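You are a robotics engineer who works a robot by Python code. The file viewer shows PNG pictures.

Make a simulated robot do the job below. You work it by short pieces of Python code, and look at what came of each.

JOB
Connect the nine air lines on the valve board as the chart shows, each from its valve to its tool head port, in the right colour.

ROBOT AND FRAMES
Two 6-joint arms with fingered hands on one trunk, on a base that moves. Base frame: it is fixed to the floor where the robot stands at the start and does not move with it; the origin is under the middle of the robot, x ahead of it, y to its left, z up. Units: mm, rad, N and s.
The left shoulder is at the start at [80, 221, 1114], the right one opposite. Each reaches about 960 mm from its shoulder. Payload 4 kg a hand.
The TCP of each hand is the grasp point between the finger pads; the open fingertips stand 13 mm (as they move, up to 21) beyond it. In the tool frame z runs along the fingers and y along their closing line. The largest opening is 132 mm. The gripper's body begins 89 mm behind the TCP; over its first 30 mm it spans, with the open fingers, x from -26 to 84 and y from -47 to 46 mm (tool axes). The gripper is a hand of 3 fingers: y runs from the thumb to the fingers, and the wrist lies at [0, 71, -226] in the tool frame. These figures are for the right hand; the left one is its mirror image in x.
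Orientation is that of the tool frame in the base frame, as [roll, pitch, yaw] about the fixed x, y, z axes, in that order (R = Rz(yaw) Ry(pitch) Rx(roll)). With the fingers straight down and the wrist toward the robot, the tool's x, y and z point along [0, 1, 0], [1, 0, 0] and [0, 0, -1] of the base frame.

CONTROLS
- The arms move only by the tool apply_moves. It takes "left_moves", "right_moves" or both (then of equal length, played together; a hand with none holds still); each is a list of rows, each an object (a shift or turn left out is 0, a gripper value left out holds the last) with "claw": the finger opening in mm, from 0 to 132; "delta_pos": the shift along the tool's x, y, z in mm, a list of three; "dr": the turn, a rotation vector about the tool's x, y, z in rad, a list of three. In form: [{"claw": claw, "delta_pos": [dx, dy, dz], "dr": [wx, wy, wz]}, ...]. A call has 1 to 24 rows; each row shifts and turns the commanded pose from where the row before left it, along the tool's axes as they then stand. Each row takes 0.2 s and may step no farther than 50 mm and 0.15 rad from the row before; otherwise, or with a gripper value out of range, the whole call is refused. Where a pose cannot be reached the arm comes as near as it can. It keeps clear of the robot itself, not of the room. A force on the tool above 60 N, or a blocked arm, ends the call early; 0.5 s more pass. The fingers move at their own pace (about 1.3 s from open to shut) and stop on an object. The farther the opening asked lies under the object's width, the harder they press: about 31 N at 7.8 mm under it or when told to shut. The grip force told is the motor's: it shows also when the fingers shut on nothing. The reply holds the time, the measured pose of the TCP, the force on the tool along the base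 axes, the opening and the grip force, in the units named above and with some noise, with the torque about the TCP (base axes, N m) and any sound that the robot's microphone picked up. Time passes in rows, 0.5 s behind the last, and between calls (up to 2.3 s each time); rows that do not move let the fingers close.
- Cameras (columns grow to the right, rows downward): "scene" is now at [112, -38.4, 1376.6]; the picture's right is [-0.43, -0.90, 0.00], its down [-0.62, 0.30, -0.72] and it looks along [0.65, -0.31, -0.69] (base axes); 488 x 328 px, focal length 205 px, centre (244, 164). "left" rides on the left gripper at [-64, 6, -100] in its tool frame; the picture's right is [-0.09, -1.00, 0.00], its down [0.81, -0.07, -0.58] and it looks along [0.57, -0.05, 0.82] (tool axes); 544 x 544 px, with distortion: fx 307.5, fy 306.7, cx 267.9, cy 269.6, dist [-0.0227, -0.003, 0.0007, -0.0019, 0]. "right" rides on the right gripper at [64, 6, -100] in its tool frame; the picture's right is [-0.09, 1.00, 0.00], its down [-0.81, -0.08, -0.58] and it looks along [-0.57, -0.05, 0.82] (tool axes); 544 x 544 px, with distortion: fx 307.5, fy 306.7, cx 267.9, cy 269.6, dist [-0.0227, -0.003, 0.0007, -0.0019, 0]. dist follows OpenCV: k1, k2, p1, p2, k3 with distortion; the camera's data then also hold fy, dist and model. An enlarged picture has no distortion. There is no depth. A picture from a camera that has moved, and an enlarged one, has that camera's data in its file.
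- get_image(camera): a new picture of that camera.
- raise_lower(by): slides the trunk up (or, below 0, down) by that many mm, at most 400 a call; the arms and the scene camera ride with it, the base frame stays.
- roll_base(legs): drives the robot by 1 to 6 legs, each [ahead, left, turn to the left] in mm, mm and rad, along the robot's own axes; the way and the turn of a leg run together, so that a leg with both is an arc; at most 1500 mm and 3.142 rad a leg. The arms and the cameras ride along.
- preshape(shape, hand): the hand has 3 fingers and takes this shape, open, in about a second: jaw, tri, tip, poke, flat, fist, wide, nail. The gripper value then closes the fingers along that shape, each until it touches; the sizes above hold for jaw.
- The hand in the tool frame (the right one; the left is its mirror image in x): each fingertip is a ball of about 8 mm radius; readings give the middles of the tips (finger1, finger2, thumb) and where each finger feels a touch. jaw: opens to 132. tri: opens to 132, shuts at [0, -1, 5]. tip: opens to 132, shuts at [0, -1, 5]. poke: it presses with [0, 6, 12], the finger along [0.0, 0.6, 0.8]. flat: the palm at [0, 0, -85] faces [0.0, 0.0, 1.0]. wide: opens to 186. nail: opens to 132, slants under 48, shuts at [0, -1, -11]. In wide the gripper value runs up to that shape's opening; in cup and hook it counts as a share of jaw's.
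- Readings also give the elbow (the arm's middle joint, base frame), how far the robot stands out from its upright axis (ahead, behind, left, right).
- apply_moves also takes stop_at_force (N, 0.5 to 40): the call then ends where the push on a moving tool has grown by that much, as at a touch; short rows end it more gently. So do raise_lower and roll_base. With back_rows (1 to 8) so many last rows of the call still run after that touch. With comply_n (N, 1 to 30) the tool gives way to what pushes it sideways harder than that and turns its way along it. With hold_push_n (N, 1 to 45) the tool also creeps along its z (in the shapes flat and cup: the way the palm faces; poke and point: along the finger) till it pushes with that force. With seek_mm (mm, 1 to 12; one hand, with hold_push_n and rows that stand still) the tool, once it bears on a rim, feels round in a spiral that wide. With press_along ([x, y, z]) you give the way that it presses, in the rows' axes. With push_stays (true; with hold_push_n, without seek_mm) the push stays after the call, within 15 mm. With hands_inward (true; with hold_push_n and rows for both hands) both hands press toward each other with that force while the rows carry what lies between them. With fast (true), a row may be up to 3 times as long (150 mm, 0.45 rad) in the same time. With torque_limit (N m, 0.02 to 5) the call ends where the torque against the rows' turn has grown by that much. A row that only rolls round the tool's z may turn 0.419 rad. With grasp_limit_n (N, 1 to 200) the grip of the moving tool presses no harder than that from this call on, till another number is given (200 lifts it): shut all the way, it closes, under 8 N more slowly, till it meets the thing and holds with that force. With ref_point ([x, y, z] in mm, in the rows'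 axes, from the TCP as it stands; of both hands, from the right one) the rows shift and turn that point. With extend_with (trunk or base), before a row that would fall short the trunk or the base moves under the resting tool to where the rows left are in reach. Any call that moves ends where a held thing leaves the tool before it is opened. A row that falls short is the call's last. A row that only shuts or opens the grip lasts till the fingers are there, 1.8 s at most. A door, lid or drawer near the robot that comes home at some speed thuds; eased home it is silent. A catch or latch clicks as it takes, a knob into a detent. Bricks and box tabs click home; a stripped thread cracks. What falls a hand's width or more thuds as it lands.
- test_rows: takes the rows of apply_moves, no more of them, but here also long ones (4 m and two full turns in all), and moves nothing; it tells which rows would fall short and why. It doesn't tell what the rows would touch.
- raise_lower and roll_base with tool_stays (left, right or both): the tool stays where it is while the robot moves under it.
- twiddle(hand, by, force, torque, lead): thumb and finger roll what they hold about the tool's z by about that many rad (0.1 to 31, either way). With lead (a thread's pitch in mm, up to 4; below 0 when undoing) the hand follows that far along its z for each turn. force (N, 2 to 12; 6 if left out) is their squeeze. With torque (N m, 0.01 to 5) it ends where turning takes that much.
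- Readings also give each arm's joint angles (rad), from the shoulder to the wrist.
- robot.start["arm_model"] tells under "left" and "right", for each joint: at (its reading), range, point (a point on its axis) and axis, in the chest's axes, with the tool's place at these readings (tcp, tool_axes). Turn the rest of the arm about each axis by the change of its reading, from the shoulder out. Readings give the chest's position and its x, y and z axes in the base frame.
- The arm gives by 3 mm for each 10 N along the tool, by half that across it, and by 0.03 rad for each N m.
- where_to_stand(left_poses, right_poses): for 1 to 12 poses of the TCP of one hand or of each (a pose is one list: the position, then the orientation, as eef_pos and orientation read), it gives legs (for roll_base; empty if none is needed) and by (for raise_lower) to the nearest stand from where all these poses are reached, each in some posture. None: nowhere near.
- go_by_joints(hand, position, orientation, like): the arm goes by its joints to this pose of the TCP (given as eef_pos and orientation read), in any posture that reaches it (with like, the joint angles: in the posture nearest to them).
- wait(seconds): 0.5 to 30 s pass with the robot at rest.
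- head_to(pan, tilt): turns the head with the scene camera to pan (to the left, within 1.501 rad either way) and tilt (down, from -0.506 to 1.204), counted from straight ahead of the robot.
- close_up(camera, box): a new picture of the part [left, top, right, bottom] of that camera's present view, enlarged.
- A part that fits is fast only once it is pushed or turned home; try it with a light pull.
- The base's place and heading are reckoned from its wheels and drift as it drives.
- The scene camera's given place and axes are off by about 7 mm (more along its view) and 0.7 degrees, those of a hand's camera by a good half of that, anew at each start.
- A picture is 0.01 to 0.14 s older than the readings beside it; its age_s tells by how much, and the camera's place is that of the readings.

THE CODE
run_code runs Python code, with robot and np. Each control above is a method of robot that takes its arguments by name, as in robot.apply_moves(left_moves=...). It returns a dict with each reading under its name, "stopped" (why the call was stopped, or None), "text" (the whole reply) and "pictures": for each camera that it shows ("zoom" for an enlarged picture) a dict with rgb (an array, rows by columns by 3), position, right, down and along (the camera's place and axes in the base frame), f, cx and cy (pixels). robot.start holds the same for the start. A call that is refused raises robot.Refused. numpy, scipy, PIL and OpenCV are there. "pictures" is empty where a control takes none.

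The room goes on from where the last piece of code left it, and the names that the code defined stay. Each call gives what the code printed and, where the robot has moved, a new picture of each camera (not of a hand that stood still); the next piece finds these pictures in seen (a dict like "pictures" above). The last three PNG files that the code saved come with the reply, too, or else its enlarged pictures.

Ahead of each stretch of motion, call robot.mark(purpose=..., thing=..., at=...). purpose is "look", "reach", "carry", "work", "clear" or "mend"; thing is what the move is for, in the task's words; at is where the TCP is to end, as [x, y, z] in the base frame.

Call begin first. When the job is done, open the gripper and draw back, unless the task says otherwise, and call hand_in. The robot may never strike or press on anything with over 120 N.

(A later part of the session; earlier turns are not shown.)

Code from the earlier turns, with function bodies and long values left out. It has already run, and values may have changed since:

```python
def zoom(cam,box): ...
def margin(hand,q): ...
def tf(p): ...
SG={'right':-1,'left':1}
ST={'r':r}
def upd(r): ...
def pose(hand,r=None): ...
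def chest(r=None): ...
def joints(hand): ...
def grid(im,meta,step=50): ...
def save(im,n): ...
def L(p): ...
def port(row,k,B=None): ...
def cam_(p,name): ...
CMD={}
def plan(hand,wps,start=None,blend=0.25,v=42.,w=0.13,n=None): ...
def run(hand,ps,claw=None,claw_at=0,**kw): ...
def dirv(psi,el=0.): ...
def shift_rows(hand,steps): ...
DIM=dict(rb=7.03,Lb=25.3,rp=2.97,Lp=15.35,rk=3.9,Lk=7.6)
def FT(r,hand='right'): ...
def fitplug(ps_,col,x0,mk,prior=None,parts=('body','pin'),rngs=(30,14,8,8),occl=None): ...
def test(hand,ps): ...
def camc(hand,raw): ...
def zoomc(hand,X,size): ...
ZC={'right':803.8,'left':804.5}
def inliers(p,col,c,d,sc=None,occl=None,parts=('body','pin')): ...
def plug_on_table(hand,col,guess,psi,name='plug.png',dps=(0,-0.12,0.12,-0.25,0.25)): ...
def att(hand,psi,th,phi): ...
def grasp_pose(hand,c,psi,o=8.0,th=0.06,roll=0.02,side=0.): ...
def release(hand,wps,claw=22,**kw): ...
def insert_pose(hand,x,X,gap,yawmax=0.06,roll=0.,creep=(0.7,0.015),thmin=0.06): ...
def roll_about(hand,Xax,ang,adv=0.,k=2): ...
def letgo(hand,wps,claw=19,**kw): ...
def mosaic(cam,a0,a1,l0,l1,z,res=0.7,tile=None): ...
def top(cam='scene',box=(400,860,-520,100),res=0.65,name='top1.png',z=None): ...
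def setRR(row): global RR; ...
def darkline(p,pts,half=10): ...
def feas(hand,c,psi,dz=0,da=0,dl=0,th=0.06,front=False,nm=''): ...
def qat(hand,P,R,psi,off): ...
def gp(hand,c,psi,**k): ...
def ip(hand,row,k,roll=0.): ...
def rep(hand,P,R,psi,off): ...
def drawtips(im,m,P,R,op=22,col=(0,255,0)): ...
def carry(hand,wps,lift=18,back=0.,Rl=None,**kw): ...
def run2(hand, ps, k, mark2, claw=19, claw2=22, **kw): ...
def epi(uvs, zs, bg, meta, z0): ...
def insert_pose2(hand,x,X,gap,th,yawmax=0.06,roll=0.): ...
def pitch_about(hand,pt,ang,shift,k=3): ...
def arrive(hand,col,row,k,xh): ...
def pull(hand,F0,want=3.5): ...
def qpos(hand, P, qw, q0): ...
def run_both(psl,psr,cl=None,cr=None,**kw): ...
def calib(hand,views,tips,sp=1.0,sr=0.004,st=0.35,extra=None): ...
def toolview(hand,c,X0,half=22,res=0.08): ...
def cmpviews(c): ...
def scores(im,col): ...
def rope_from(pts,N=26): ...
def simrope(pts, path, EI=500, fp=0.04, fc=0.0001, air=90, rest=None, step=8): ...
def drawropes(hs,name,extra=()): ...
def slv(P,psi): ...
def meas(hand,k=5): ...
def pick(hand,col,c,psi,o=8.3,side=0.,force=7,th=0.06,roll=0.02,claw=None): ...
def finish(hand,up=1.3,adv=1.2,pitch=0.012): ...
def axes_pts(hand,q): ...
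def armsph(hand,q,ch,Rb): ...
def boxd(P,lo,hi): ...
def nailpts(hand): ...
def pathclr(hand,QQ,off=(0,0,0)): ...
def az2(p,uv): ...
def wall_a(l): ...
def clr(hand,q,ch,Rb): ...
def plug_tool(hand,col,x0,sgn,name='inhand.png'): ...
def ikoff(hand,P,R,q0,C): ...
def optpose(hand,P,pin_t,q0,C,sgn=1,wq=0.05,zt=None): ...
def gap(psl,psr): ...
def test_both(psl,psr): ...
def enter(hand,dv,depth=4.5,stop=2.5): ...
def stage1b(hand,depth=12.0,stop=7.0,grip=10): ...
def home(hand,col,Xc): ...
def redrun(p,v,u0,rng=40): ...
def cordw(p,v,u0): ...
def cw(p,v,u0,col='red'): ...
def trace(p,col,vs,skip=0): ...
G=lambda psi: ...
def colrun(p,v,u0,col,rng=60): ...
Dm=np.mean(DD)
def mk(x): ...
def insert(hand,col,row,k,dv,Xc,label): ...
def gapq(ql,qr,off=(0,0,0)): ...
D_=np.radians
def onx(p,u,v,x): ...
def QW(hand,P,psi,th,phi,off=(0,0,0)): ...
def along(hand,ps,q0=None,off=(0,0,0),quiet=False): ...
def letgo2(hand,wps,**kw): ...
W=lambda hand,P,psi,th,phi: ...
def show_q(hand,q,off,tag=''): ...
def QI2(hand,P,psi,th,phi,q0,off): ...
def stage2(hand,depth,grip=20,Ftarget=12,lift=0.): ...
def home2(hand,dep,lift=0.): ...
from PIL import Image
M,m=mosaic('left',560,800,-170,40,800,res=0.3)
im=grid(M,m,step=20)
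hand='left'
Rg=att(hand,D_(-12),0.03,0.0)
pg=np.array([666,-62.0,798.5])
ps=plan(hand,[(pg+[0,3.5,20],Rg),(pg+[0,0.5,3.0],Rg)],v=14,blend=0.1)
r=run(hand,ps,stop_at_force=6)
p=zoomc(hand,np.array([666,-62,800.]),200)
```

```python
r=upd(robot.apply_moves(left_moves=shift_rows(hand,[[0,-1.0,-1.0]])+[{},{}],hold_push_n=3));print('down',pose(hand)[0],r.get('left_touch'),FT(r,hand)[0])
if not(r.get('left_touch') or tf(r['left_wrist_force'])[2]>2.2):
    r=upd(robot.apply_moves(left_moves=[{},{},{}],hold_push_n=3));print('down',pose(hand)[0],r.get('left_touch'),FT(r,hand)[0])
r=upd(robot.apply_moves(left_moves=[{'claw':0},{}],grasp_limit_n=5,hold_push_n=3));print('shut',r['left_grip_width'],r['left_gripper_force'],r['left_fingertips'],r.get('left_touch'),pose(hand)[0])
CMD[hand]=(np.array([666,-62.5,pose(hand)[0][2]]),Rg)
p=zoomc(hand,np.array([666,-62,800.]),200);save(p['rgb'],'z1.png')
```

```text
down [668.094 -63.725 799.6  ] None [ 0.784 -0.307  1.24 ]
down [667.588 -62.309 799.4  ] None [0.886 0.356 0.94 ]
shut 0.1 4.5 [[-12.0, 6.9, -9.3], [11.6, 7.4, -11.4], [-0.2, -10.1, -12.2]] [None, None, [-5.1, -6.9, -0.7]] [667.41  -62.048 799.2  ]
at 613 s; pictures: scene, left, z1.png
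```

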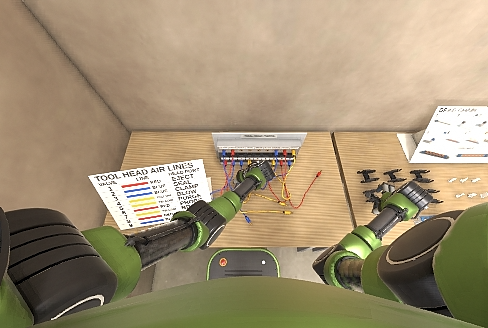

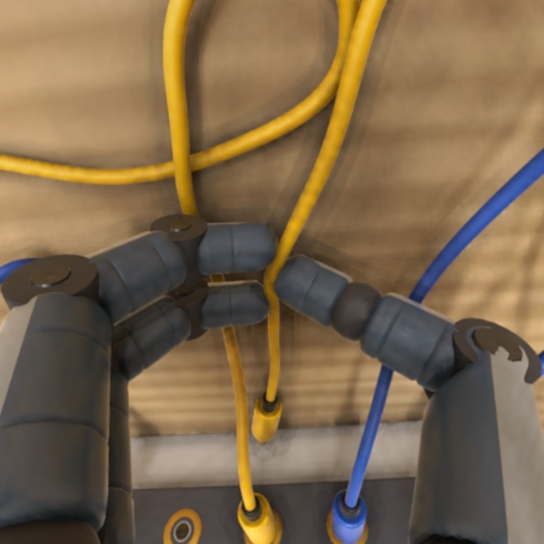

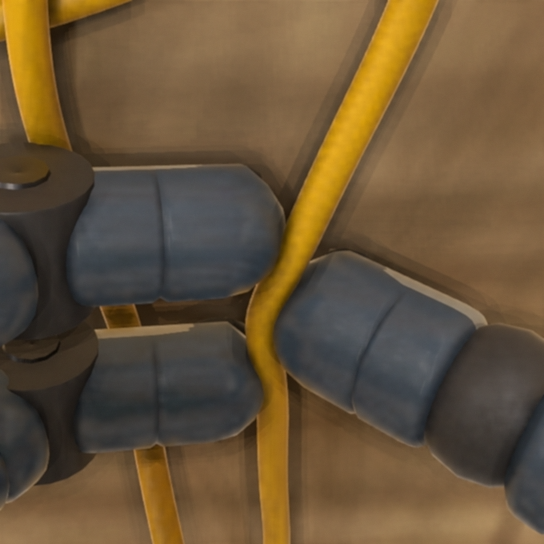

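```python
robot.mark(purpose='mend',thing='yellow line (draw the dropped plug out by its cord)',at=L([578,-36,808]))
T,A=CMD[hand]
ps=plan(hand,[(T+[-6,2,7],A),(np.array([578,-36,808.]),att(hand,D_(-10),0.03,0.0))],v=14,blend=0.1)
m,pc=along(hand,ps)
r=run(hand,ps,stop_at_force=8) if False else run(hand,ps)
print(FT(r,hand),r['left_grip_width'],r['left_gripper_force'],r.get('left_touch'),pose(hand)[0])
M,m=mosaic('left',500,780,-170,60,802,res=0.35)
save(grid(M,m,step=20),'top1.png')
```

```text
rows 9 margin 0.29 err 0.0001 {'board': 91, 'wall': 311, 'chart': 54} maxstep 0.04 end [-0.76  0.08  1.25 -0.59 -1.72 -0.94]
(array([ 0.811,  0.439, -0.3  ]), array([ 0.03 , -0.033,  0.   ])) 0.1 5.4 None [579.574 -35.766 807.4  ]
at 616 s; pictures: scene, left, top1.png
```

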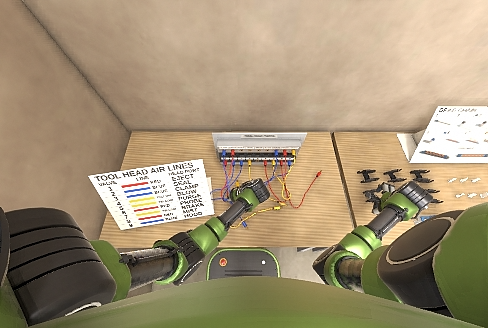

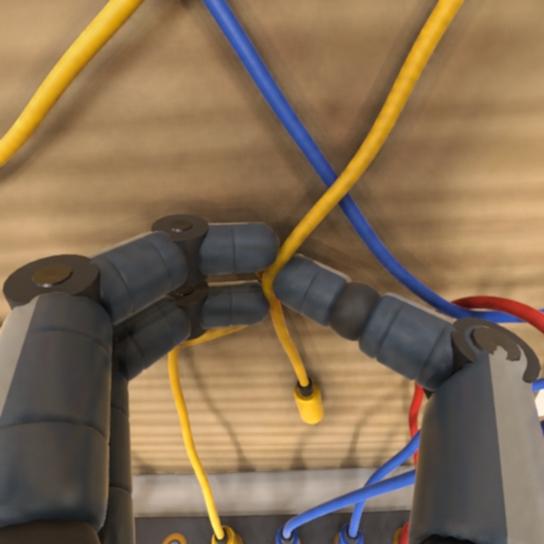

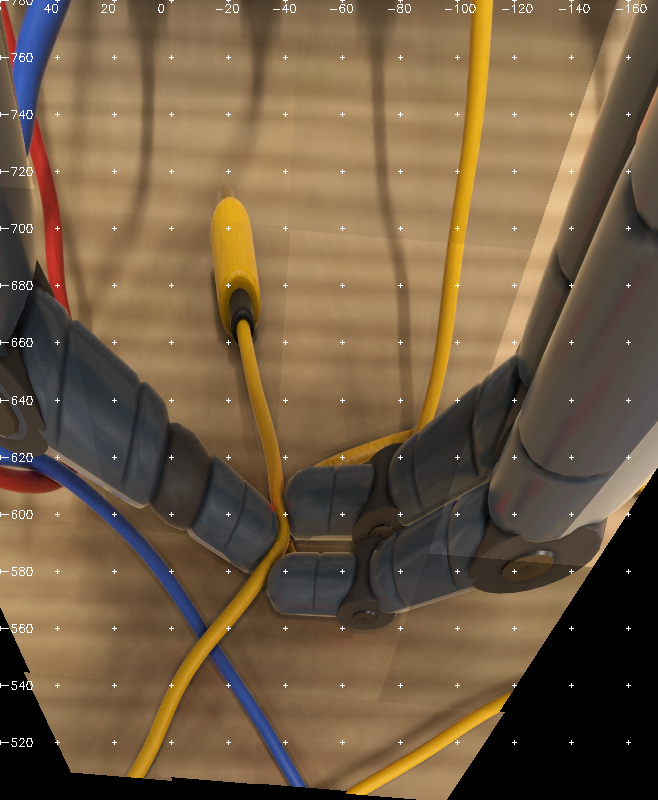

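```python
r=robot.get_image(camera='scene');base=cam_(r['pictures']['scene'],'scene')
p=zoom('scene',[205,135,325,235]);save(p['rgb'],'z1.png')
top(box=(420,860,-480,180),res=0.7)
p=zoom('left',[230,330,544,544]);save(p['rgb'],'z2.png')
```

```text
at 616 s; pictures: z1.png, top1.png, z2.png
```

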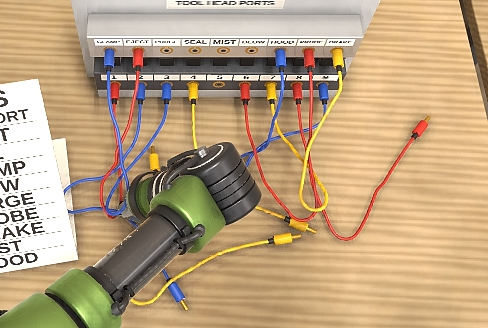

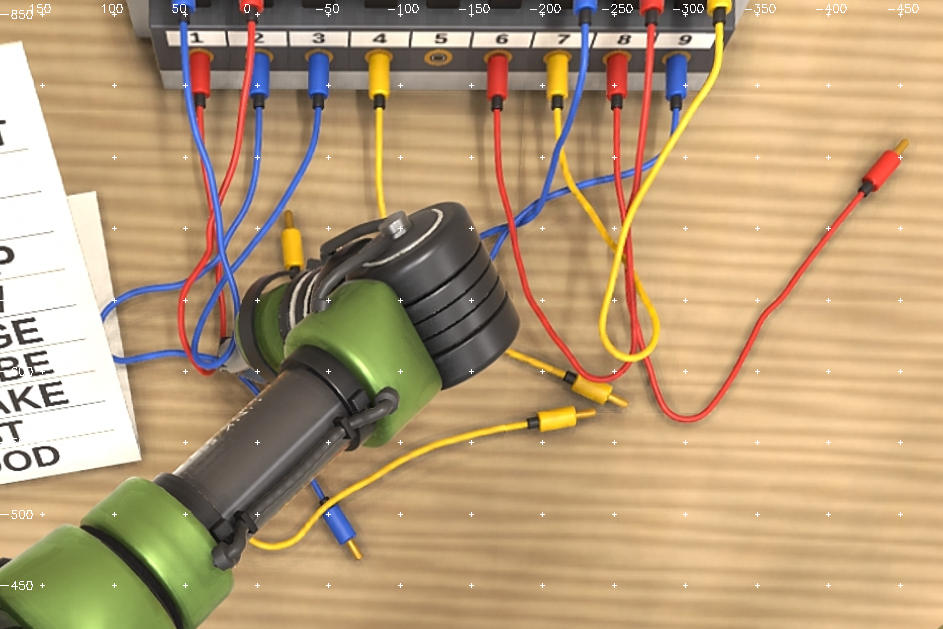

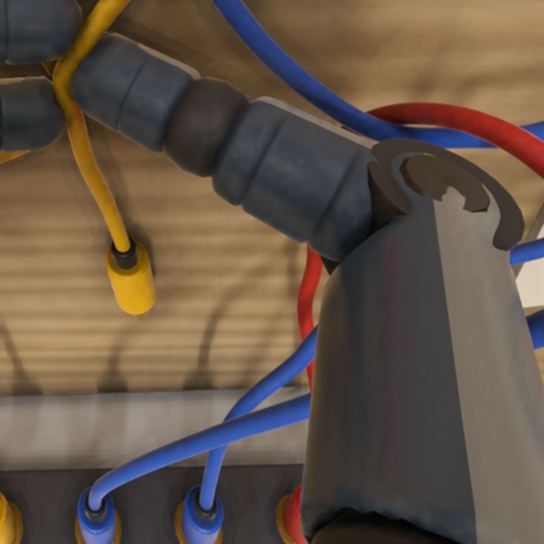

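```python
T,A=CMD[hand]
ps=plan(hand,[(np.array([576,-46,806.]),att(hand,D_(-20),0.03,0.0))],v=8,w=0.06)
m,pc=along(hand,ps)
r=run(hand,ps)
p=zoomc(hand,np.array([660,-45,803.]),220);save(p['rgb'],'z1.png')
r=upd(robot.apply_moves(left_moves=[{'claw':21},{}]))
print(FT(r,hand),r['left_grip_width'],r['left_gripper_force'],r.get('left_touch'),pose(hand)[0])
M,m=mosaic('left',500,780,-170,60,802,res=0.35)
save(grid(M,m,step=20),'top1.png')
```

```text
rows 5 margin 0.3 err 0.0001 {'board': 177, 'wall': 372, 'chart': 55} maxstep 0.02 end [-0.8   0.07  1.26 -0.63 -1.63 -1.05]
(array([ 0.14 , -0.199, -0.03 ]), array([-0.012,  0.007, -0.02 ])) 21.1 0.1 None [577.61  -46.409 805.8  ]
at 620 s; pictures: scene, left, z1.png, top1.png
```

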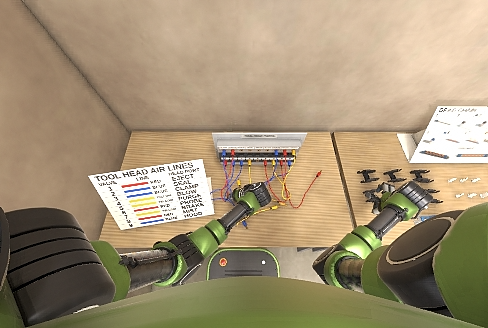

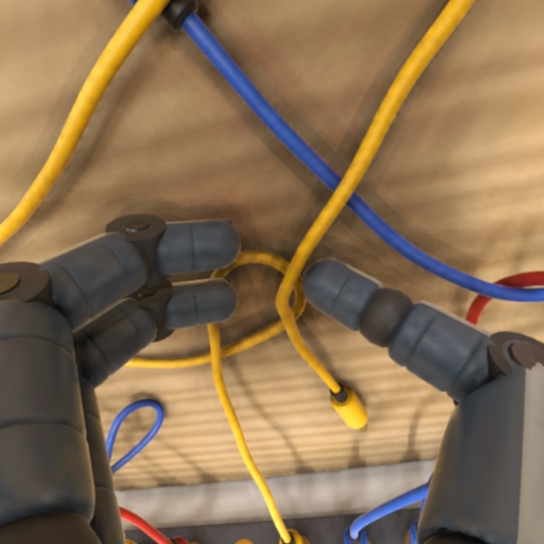

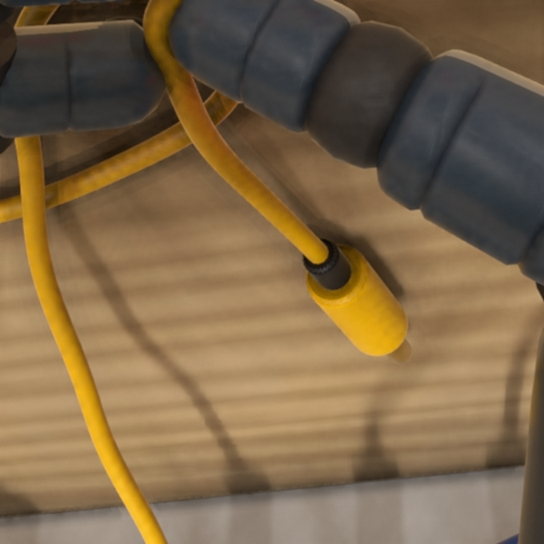

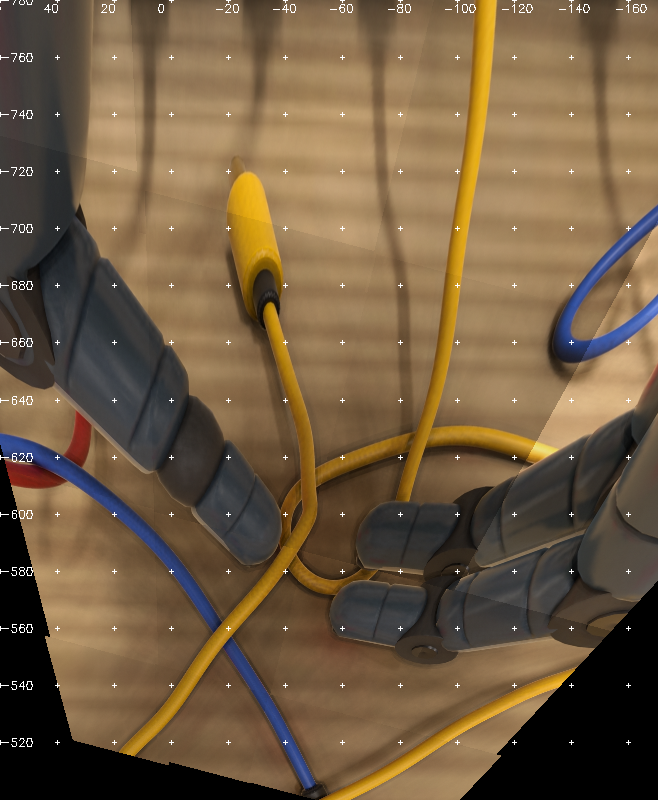

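```python
c,psi=plug_on_table(hand,'yellow',(688,-30),D_(10))
pg,Rg=grasp_pose(hand,c,psi,o=8,th=0.05,roll=-0.01)
robot.mark(purpose='reach',thing='yellow line plug',at=L(pg))
T,A=CMD[hand]
ps=plan(hand,[(T+[1,4,12],A),(T+[25,4,30],att(hand,D_(-12),0.04,0)),(pg+[0,-4,32],Rg)],v=24,w=0.12,blend=0.15)
m,pc=along(hand,ps);print([p[0].round() for p in ps])
r=run(hand,ps[:4])
p=zoomc(hand,CMD[hand][0]+[0,0,-5],220);save(p['rgb'],'z1.png')
```

```text
plug [688.315 -29.106] 13.2 inl 73 of 81 0.41
rows 7 margin 0.22 err 0.0 {'board': 71, 'wall': 266, 'chart': 64} maxstep 0.06 end [-0.59  0.39  0.89 -0.5  -1.78 -0.71]
[array([576., -46., 806.]), array([579., -44., 815.]), array([592., -42., 828.]), array([612., -41., 835.]), array([634., -39., 834.]), array([655., -37., 832.]), array([672., -36., 831.]), array([681., -35., 830.])]
at 622 s; pictures: scene, left, plug.png, z1.png
```

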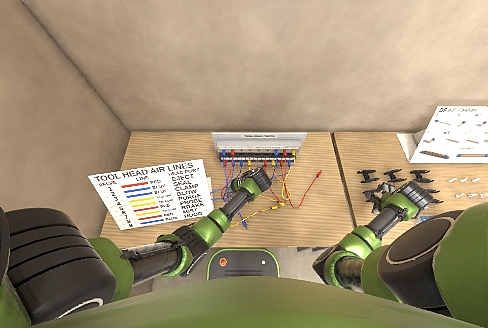

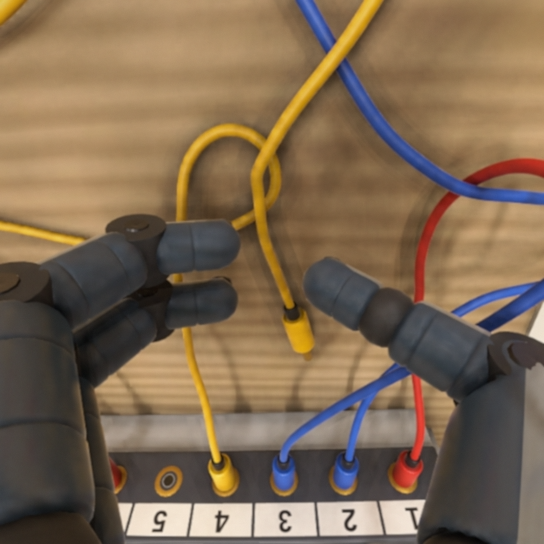

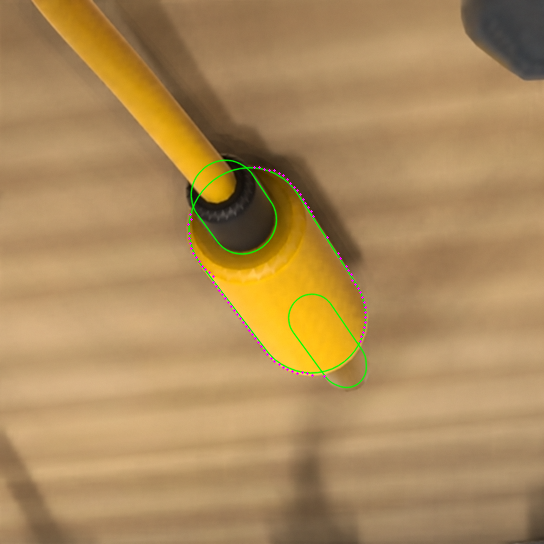

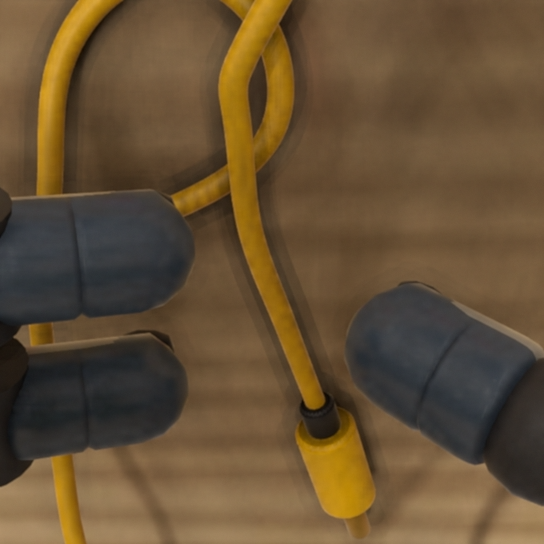

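```python
T,A=CMD[hand];print(Dm)
p=camc(hand,zoom('left',[260,330,440,510]));save(p['rgb'],'z1.png')
print(p['rgb'].shape)
tr=trace(p,'blue',[(340,90),(300,130),(260,185),(225,240),(170,350),(140,410)])
```

```text
4.273287773500831
(544, 544, 3)
blue 340 [730.3 -38.1 849.1] [116.8 -20.2  -9.3]
blue 300 [715.4 -30.5 848.6] [100.9 -25.6  -9.4]
blue 260 [703.1 -20.7 847.7] [ 87.3 -33.5  -9.1]
blue 225 [683.3 -13.5 852.3] [ 66.9 -37.6 -14.4]
blue 170 [666.6  -1.4 853.4] [ 48.6 -47.1 -16.4]
blue 140 [640.4  -2.3 865.5] [ 23.4 -42.4 -29.4]
at 622 s; pictures: z1.png
```

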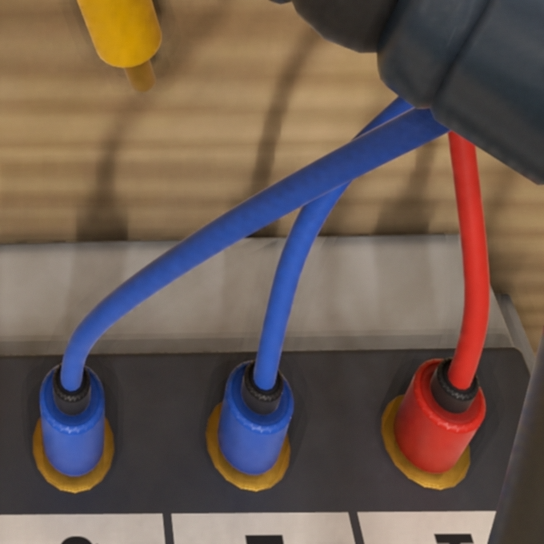

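```python
T,A=CMD[hand]
ps=plan(hand,[(np.array([648,-44,826.]),att(hand,D_(6),0.05,0)),(pg+[-2,-2,22],Rg)],v=22,w=0.1,blend=0.15)
m,pc=along(hand,ps)
r=run(hand,ps)
print(FT(r,hand),r.get('left_touch'))
c,psi=plug_on_table(hand,'yellow',c[:2],psi)
# pre-plan the carry
X3=port(1,3)
xh0=np.array([7.5,-0.3,-6,-0.03,0.05])
pi_,Ri=insert_pose(hand,xh0,X3,13.0,roll=0.0,creep=(0.3,0));print(pi_)
pg,Rg=grasp_pose(hand,c,psi,o=8,th=0.05,roll=-0.01)
def carryA(start,pi_,Ri):
    T,A=start
    p1=[(T,A),(T+[-1.5,-0.5,4],A),(T+[-6,-3,11],A)]
    return p1+plan(hand,[(T+[-20,-14,34],att(hand,D_(6),0.05,0)),(np.array([668,-50,895.]),att(hand,D_(2),0.06,0)),(np.array([712,-44,pi_[2]+2]),Ri),(pi_,Ri)],start=p1[-1],v=28,blend=0.25)[1:]
psx=carryA((pg,Rg),pi_,Ri);m,pc=along(hand,[CMD[hand]]+psx);print([p[0].round() for p in psx])
```

```text
rows 6 margin 0.23 err 0.0 {'board': 68, 'wall': 268, 'chart': 67} maxstep 0.05 end [-0.59  0.39  0.85 -0.5  -1.75 -0.69]
(array([-0.041, -0.22 , -0.5  ]), array([0.01 , 0.003, 0.04 ])) None
plug [687.317 -28.706] 14.0 inl 68 of 119 0.72
[742.235 -40.482 941.361]
rows 12 margin 0.08 err 0.0 {'board': 28, 'wall': 229, 'chart': 82} maxstep 0.09 end [-0.55  0.41  1.18 -0.65 -1.89 -1.13]
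[array([680., -31., 798.]), array([678., -31., 802.]), array([674., -34., 810.]), array([670., -37., 817.]), array([664., -43., 835.]), array([664., -47., 859.]), array([668., -48., 883.]), array([679., -48., 904.]), array([694., -46., 923.]), array([714., -44., 937.]), array([733., -42., 941.]), array([742., -40., 941.])]
at 623 s; pictures: scene, left, plug.png
```

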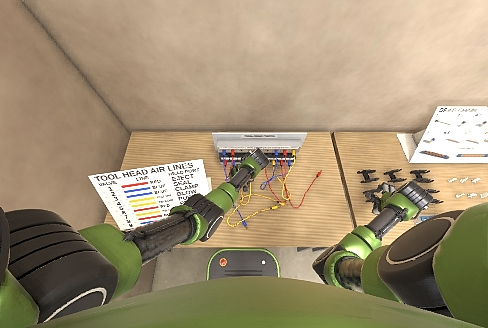

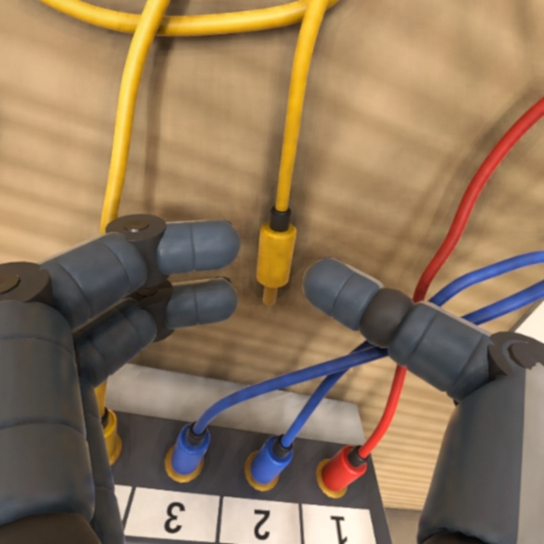

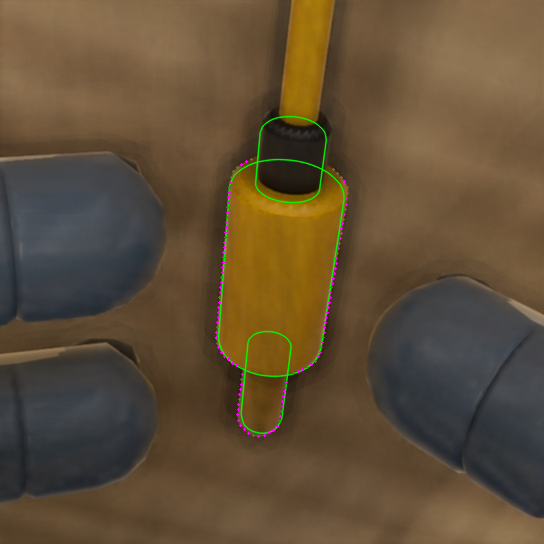

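```python
p=zoomc(hand,c,170)
x,inf=fitplug([p],'yellow',[c[0],c[1],c[2],psi,0.0],lambda x:(np.array(x[:3]),dirv(x[3],x[4]),DIM),rngs=(20,12,8,8))
print(x[:3],np.degrees(x[3:]),inliers(p,'yellow',x[:3],dirv(x[3],x[4])),inf['n'],inf['med'],ZC)
save(inf['ims'][0],'plug.png');print(pose(hand)[0],CMD[hand][0])
```

```text
[685.362 -29.387 806.062] [13.177  0.967] 120 120 0.19 {'right': 803.8, 'left': 803.8}
[678.889 -33.313 820.4  ] [678.92  -33.077 820.5  ]
at 623 s; pictures: plug.png
```

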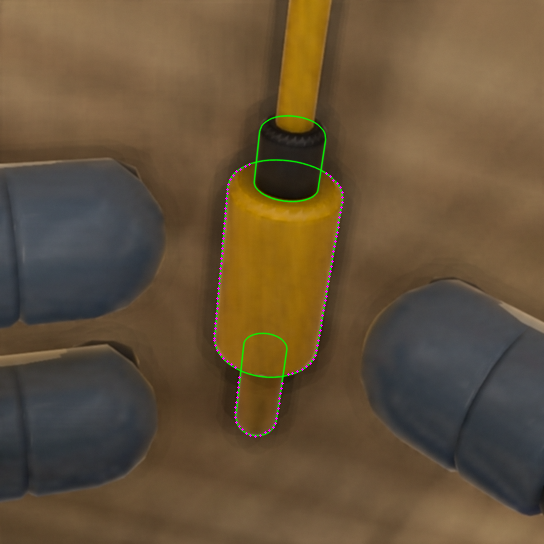

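```python
c=np.array([x[0],x[1],804.]);psi=x[3]
robot.mark(purpose='reach',thing='yellow line plug',at=L([678,-31,798]))
H_=pick(hand,'yellow',c,psi,o=8,side=0,force=8,th=0.05,roll=-0.01,claw=20)
print('in hand',None if H_ is None else H_[0],ST['inl'],ST['r']['left_grip_width'])
if H_ is not None and abs(H_[0][0])>6.0 and H_[0][2]<-4.0 and ST['r']['left_grip_width']>6:
    setRR(1)
    pi_,Ri=insert_pose(hand,H_[0],X3+[0,-2,0.5],13.0,roll=0.0,creep=(0.3,0))
    robot.mark(purpose='carry',thing='yellow line plug to PURGE port',at=L(pi_))
    ps=carryA(CMD[hand],pi_,Ri);m,pc=along(hand,ps)
    r=run(hand,ps)
    print(r['left_grip_width'],r['left_gripper_force'],r.get('left_touch'),FT(r,hand))
    if not r['stopped']:
        xh,ch_,dh,dv,Xc=arrive(hand,'yellow',1,3,H_[0]);print(xh,dv,Xc)
```

```text
in hand [ 7.7 -1.1 -3.9] yaw -0.1 el 2.8 tip [35.7 -1.2 -2.5] inl 206 of 208 0.31
down 798.0 [None, None, [-5.2, -18.0, -1.1]] [-0.549  0.104  1.95 ]
in hand [ 7.9 -0.1 -6.2] yaw -0.0 el 2.8 tip [35.8 -0.1 -4.8] inl 237 of 244 0.29
shut 8.4 8.5 [[-11.5, 10.6, -11.3], [12.0, 12.7, -11.1], [-0.6, -11.4, -13.1]] [[-12.3, 4.4, -10.5], [10.9, 6.5, -8.3], [-0.3, -6.0, -12.1]] 798.2
in hand [ 8.5  0.6 -6.3] yaw -2.6 el 2.8 tip [36.4 -0.7 -4.9] inl 118 of 160 1.06
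in hand [ 8.486  0.623 -6.314 -0.046  0.049] 118 8.4
rows 11 margin 0.08 err 0.0001 {'board': 30, 'wall': 231, 'chart': 82} maxstep 0.07 end [-0.55  0.41  1.19 -0.65 -1.88 -1.14]
8.3 7.6 [[-11.8, 5.2, -8.5], [10.9, 7.4, -9.4], [-0.8, -5.5, -10.4]] (array([-0.205,  1.085,  0.6  ]), array([0.019, 0.005, 0.   ]))
in hand [ 8.4  0.7 -5.9] yaw -3.0 el 2.0 tip [36.4 -0.7 -4.9] inl 130 of 157 0.55
ring off [ 0.  -1.4 -1.1] r 9.435 cov 0.89 range diff -1.7
port - tip [12.4  0.6 -1.4] port [789.7 -41.1 947.2]
world pitch 1.5 yaw 0.9
[ 8.445  0.725 -5.916 -0.053  0.035] [12.356  0.63  -1.419] [789.685 -41.119 947.172]
at 630 s; pictures: scene, left, inhand0.png, inhand.png, look.png
```

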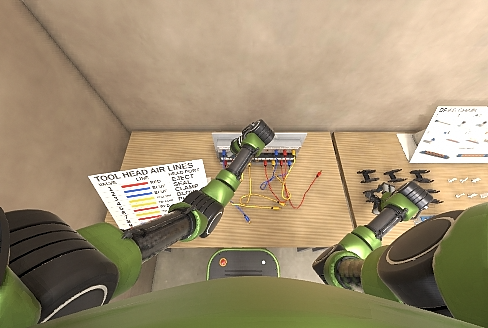

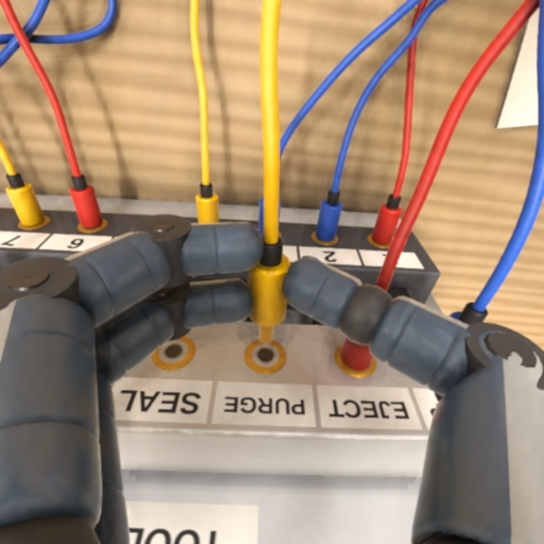

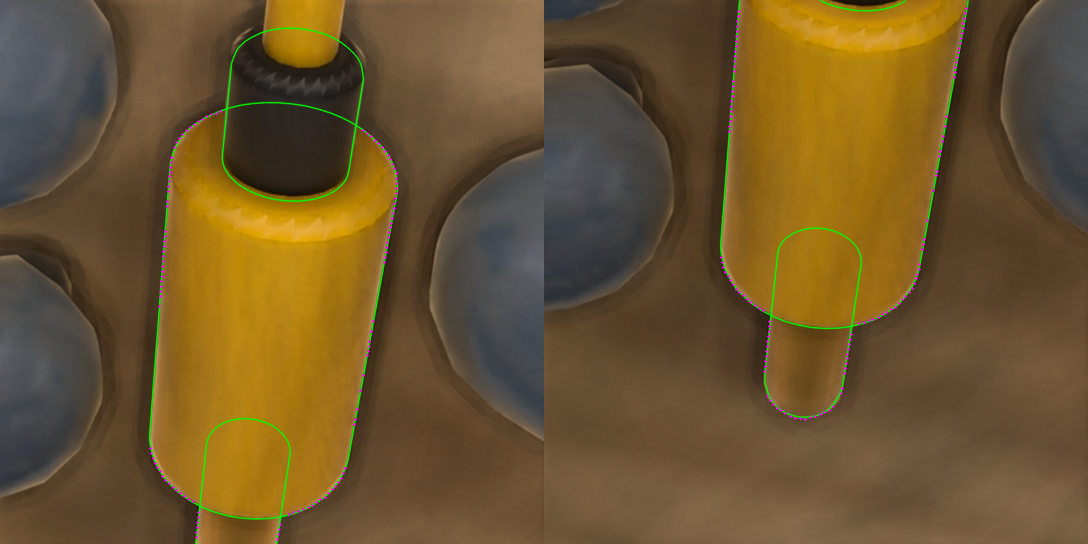

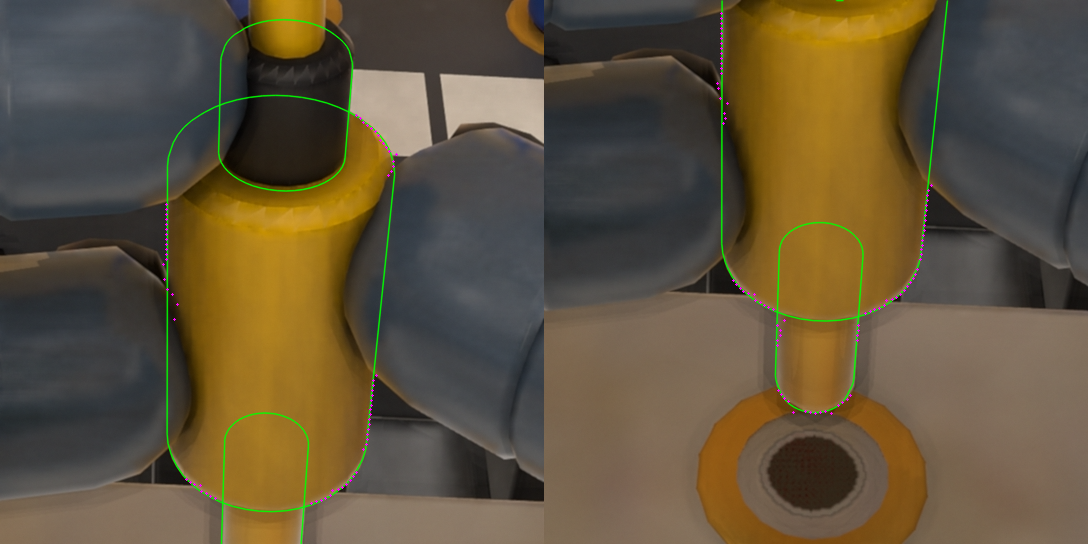

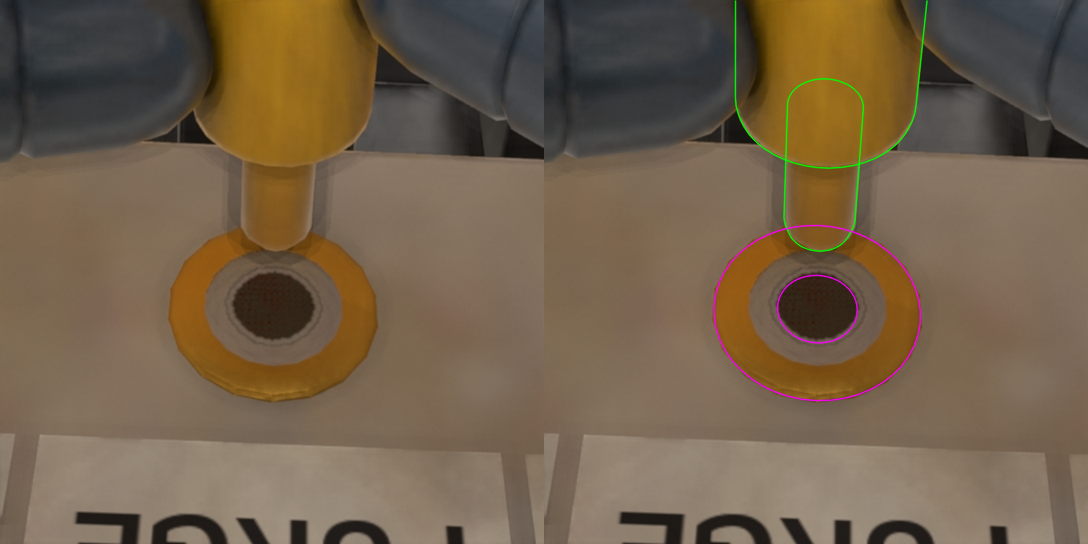

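```python
ok=insert(hand,'yellow',1,3,dv+[0,0,0.2],Xc,'yellow line plug into PURGE port');print(ok)
```

```text
enter: None F (array([-1.511,  0.194, -0.7  ]), array([-0.037, -0.052, -0.02 ])) grip 8.2 [[-12.1, 5.5, -10.1], [11.5, 6.9, -8.5], [-0.7, -6.2, -10.1]] depth 4.5
in: None F (array([-7.788, -0.031,  0.8  ]), array([ 0.019, -0.067,  0.   ])) grip 7.8 9.7 [[-11.8, 5.0, -9.5], [10.8, 7.2, -8.8], [0.1, -5.6, -11.2]] depth by arm 10.7
ring (array([790.5, -41.6, 949.1]), 0.67) depth 9.4 yaw,pitch [0.5 2.4] [-0.1 -0.3] inl 38 47
home: ['heard: snap'] None F (array([-9.916, -0.74 ,  0.17 ]), array([-0.004, -0.095, -0.01 ])) grip 8.2 19.4 [[-9.9, 5.6, -9.0], [10.9, 6.1, -10.0], [-0.2, -5.4, -12.1]] [769.213 -39.591 939.982]
pull [2.612 0.722 1.55 ] grip 14.3 7.9 cmd [765.736 -40.78  939.608] meas [769.263 -40.367 939.9  ] None None
True
at 636 s; pictures: scene, left, inport.png, snap.png
```

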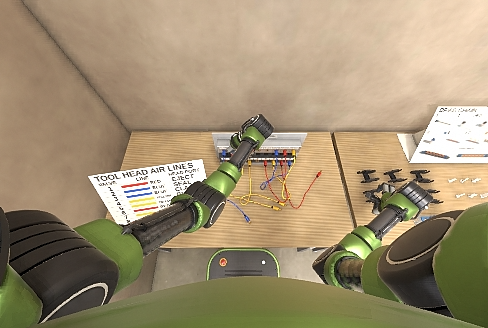

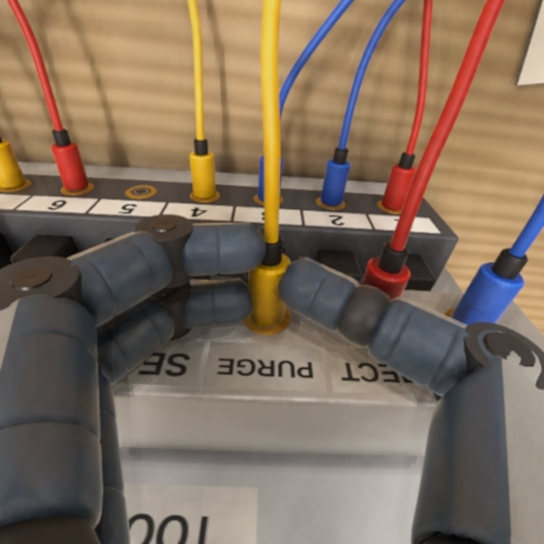

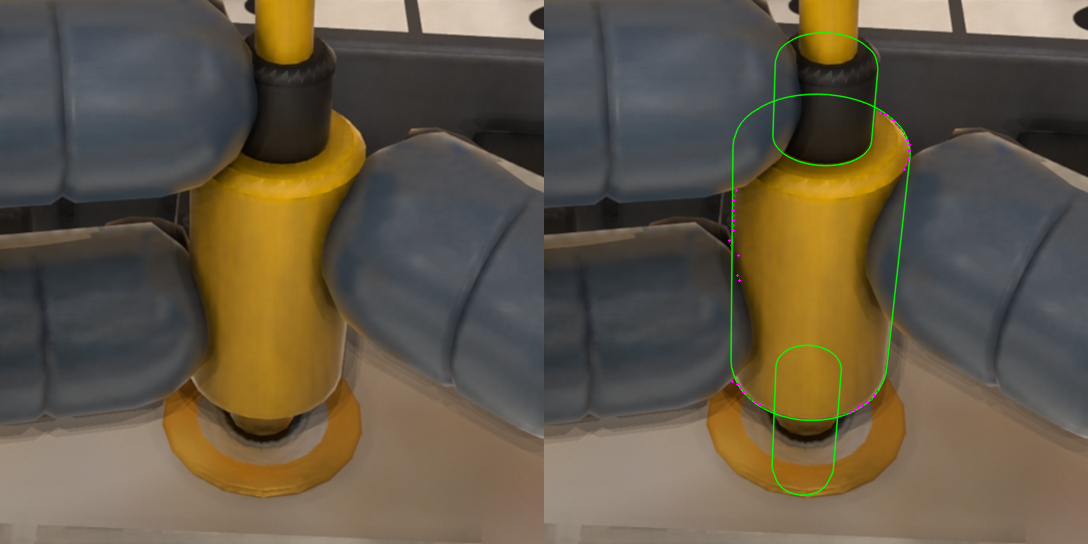

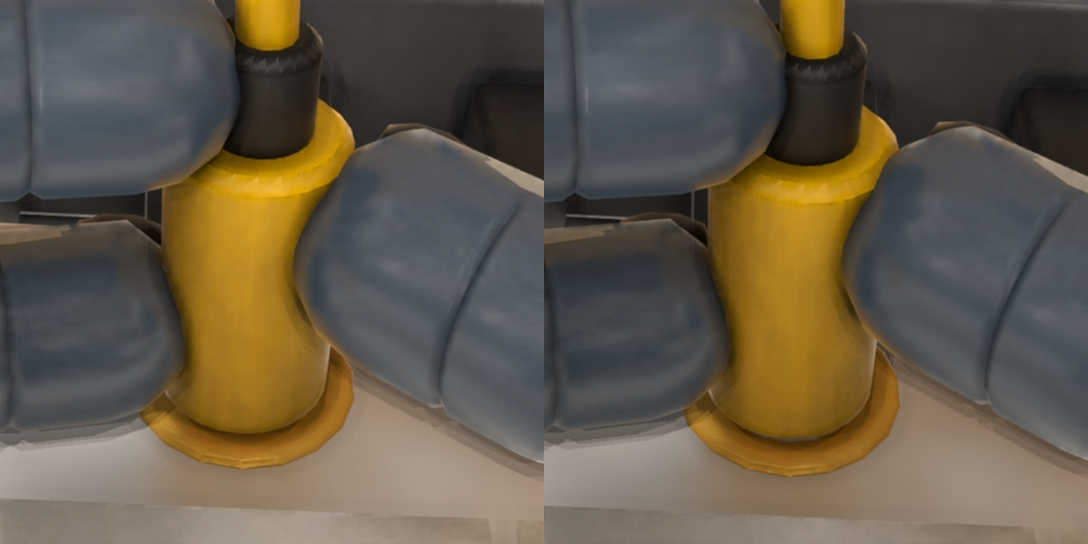

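```python
p=zoom('scene',[205,135,325,235]);save(p['rgb'],'z1.png')
top(box=(420,860,-480,180),res=0.7)
print(chest()[0],joints('left').round(2),joints('right').round(2))
```

```text
[ 200.02  -56.66 1523.3 ] [-0.52  0.48  0.    1.08 -0.65 -1.83 -1.13] [ 0.93 -0.01  0.    1.7  -0.04 -1.68 -0.52]
at 636 s; pictures: z1.png, top1.png
```

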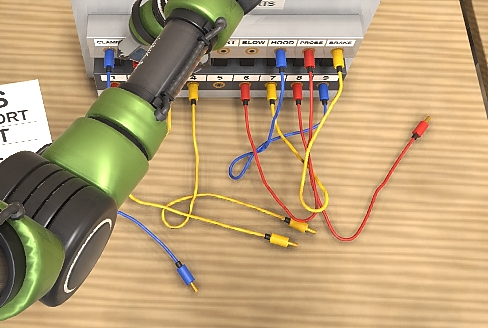

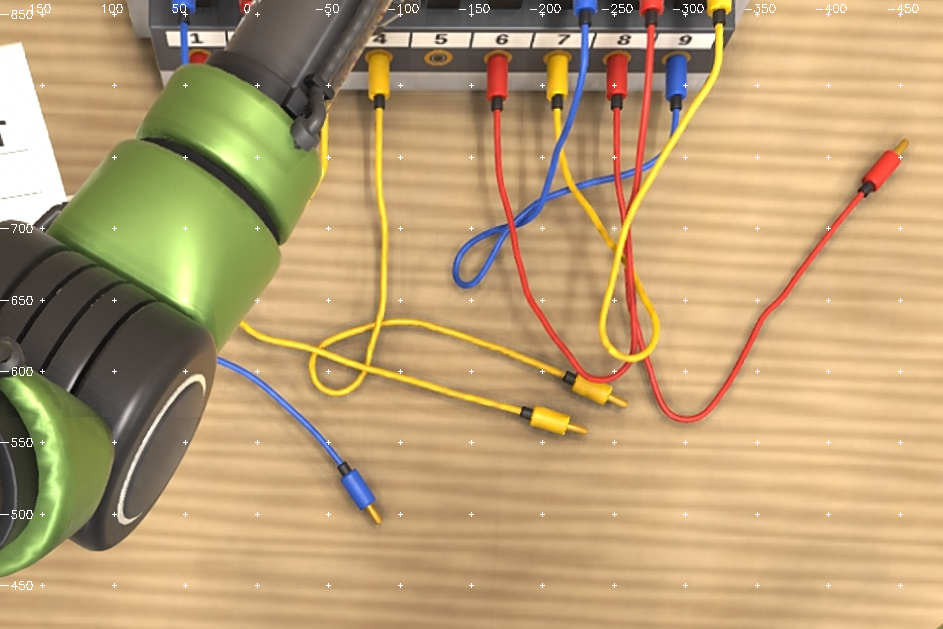

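```python
jobs=[('A2',(556,-205),-104),('B2',(578,-235),-113),('BA1',(505,-71),-152),('RC2',(730,-437),-38)]
for dz in(0,-30,-50,-80):
    off=np.array([0,0,dz],float);print('--- trunk',dz)
    for h in('left','right'):
        s=''
        for nm,cc,ps_ in jobs:
            P,R=grasp_pose(h,np.array([*cc,804.]),D_(ps_),o=8,th=0.05,roll=-0.01)
            q,e,ch,Rb_=qat(h,P,R,D_(ps_),off);s+=f' {nm}: m {margin(h,q):.2f} e {e:.3f} elb {q[3]:.2f} |'
        print(h,s);s=''
        for nm,row,k,rl in(('v5',0,5,.12),('t6',1,6,0.0),('t6r',1,6,.12),('t4',1,4,0),('t4r',1,4,0.12),('t5',1,5,.12)):
            P,R,_=ip(h,row,k,roll=-SG[h]*rl)
            q,e,ch,Rb_=qat(h,P,R,0.,off);s+=f' {nm}: m {margin(h,q):.2f} e {e:.3f} elb {q[3]:.2f} |'
        print('    ',s)
```

```text
--- trunk 0
left  A2: m 0.86 e 0.000 elb 1.19 | B2: m 0.77 e 0.000 elb 1.06 | BA1: m -0.82 e 0.000 elb 1.55 | RC2: m -0.01 e 0.656 elb 0.02 |
      v5: m 0.21 e 0.068 elb 0.25 | t6: m 0.29 e 0.000 elb 0.55 | t6r: m 0.28 e 0.000 elb 0.78 | t4: m 0.20 e 0.000 elb 0.97 | t4r: m 0.23 e 0.000 elb 1.09 | t5: m 0.25 e 0.000 elb 0.95 |
right  A2: m 0.04 e 0.000 elb 1.30 | B2: m 0.06 e 0.000 elb 1.25 | BA1: m 0.60 e 0.000 elb 1.43 | RC2: m 0.51 e 0.000 elb 0.69 |
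      v5: m 0.54 e 0.000 elb 0.86 | t6: m 0.24 e 0.000 elb 1.28 | t6r: m 0.27 e 0.000 elb 1.34 | t4: m 0.20 e 0.000 elb 1.11 | t4r: m 0.23 e 0.000 elb 1.20 | t5: m 0.25 e 0.000 elb 1.28 |
--- trunk -30
left  A2: m 0.86 e 0.000 elb 1.32 | B2: m 0.69 e 0.000 elb 1.20 | BA1: m -0.76 e 0.000 elb 1.66 | RC2: m 0.02 e 0.602 elb 0.05 |
      v5: m 0.50 e 0.000 elb 0.53 | t6: m 0.18 e 0.000 elb 0.74 | t6r: m 0.19 e 0.000 elb 0.91 | t4: m 0.12 e 0.000 elb 1.08 | t4r: m 0.15 e 0.000 elb 1.18 | t5: m 0.16 e 0.000 elb 1.06 |
right  A2: m -0.05 e 0.000 elb 1.42 | B2: m -0.04 e 0.000 elb 1.38 | BA1: m 0.53 e 0.000 elb 1.55 | RC2: m 0.40 e 0.000 elb 0.89 |
      v5: m 0.44 e 0.000 elb 1.01 | t6: m 0.18 e 0.000 elb 1.37 | t6r: m 0.20 e 0.000 elb 1.42 | t4: m 0.13 e 0.000 elb 1.21 | t4r: m 0.16 e 0.000 elb 1.29 | t5: m 0.18 e 0.000 elb 1.36 |
--- trunk -50
left  A2: m 0.85 e 0.000 elb 1.39 | B2: m 0.65 e 0.000 elb 1.28 | BA1: m -0.73 e 0.000 elb 1.73 | RC2: m 0.05 e 0.570 elb 0.09 |
      v5: m 0.42 e 0.000 elb 0.70 | t6: m 0.12 e 0.000 elb 0.83 | t6r: m 0.14 e 0.000 elb 0.98 | t4: m 0.08 e 0.000 elb 1.14 | t4r: m 0.11 e 0.000 elb 1.24 | t5: m 0.11 e 0.000 elb 1.13 |
right  A2: m -0.11 e 0.000 elb 1.50 | B2: m -0.09 e 0.000 elb 1.45 | BA1: m 0.48 e 0.000 elb 1.62 | RC2: m 0.34 e 0.000 elb 1.00 |
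      v5: m 0.38 e 0.000 elb 1.10 | t6: m 0.13 e 0.000 elb 1.42 | t6r: m 0.16 e 0.000 elb 1.47 | t4: m 0.09 e 0.000 elb 1.27 | t4r: m 0.11 e 0.000 elb 1.34 | t5: m 0.13 e 0.000 elb 1.42 |
--- trunk -80
left  A2: m 0.79 e 0.000 elb 1.50 | B2: m 0.60 e 0.000 elb 1.39 | BA1: m -0.68 e 0.000 elb 1.84 | RC2: m 0.12 e 0.526 elb 0.15 |
      v5: m 0.31 e 0.000 elb 0.86 | t6: m 0.04 e 0.000 elb 0.94 | t6r: m 0.06 e 0.000 elb 1.07 | t4: m 0.01 e 0.000 elb 1.23 | t4r: m 0.04 e 0.000 elb 1.32 | t5: m 0.04 e 0.000 elb 1.21 |
right  A2: m -0.20 e 0.000 elb 1.60 | B2: m -0.18 e 0.000 elb 1.56 | BA1: m 0.42 e 0.000 elb 1.72 | RC2: m 0.26 e 0.000 elb 1.13 |
      v5: m 0.30 e 0.000 elb 1.21 | t6: m 0.07 e 0.000 elb 1.49 | t6r: m 0.09 e 0.000 elb 1.54 | t4: m 0.02 e 0.000 elb 1.34 | t4r: m 0.05 e 0.000 elb 1.42 | t5: m 0.06 e 0.000 elb 1.49 |
at 636 s; pictures: none, as the robot has not moved
```

```python
hand='left'
wps=[W(hand,(735,-46,982),-6,0.08,0),W(hand,(680,-80,985),-32,0.08,0),W(hand,(580,-160,950),-80,0.06,0),W(hand,(534,-190,902),-104,0.05,0)]
ps=letgo2(hand,wps,v=38,w=0.135,blend=0.3)
m,pc=along(hand,ps);print([p[0].round() for p in ps]);ok=test(hand,ps)
print(gapq(ST['info']['q'],joints('right')))
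if ok and m>0.03:
    robot.mark(purpose='clear',thing='yellow line plug in PURGE port',at=L(ps[5][0]))
    r=run2(hand,ps,5,dict(purpose='reach',thing='yellow line, other plug',at=L([558,-197,798])),claw=19,claw2=21)
    print(r['stopped'])
    if not r['stopped']:
        r=upd(robot.raise_lower(by=-40));print(r['stopped'],chest()[0],pose('left')[0],pose('right')[0])
        for h in('left','right'):
            d=pose(h)[0]-CMD[h][0];print(h,d);CMD[h]=(CMD[h][0]+[0,0,-40],CMD[h][1])
```

```text
rows 19 margin 0.09 err 0.0001 {'board': 5, 'wall': 206, 'chart': 97} maxstep 0.08 end [-1.04 -0.01  1.63 -0.5  -1.12 -2.22]
[array([766., -41., 940.]), array([767., -41., 940.]), array([767., -41., 942.]), array([766., -41., 948.]), array([758., -42., 959.]), array([737., -48., 977.]), array([717., -57., 983.]), array([701., -67., 984.]), array([686., -77., 984.]), array([671., -88., 981.]), array([ 655., -100.,  976.]), array([ 640., -112.,  971.]), array([ 625., -124.,  966.]), array([ 609., -136.,  960.]), array([ 594., -149.,  955.]), array([ 579., -160.,  947.]), array([ 565., -170.,  934.]), array([ 551., -179.,  920.]), array([ 540., -186.,  908.]), array([ 534., -190.,  902.])]
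every row is in reach
97
None
None [ 196.709  -57.082 1482.   ] [ 536.407 -190.365  862.4  ] [ 581.463 -622.725  889.2  ]
left [  2.407  -0.365 -39.6  ]
right [ -1.912  -1.687 -40.6  ]
at 642 s; pictures: scene, right, left
```

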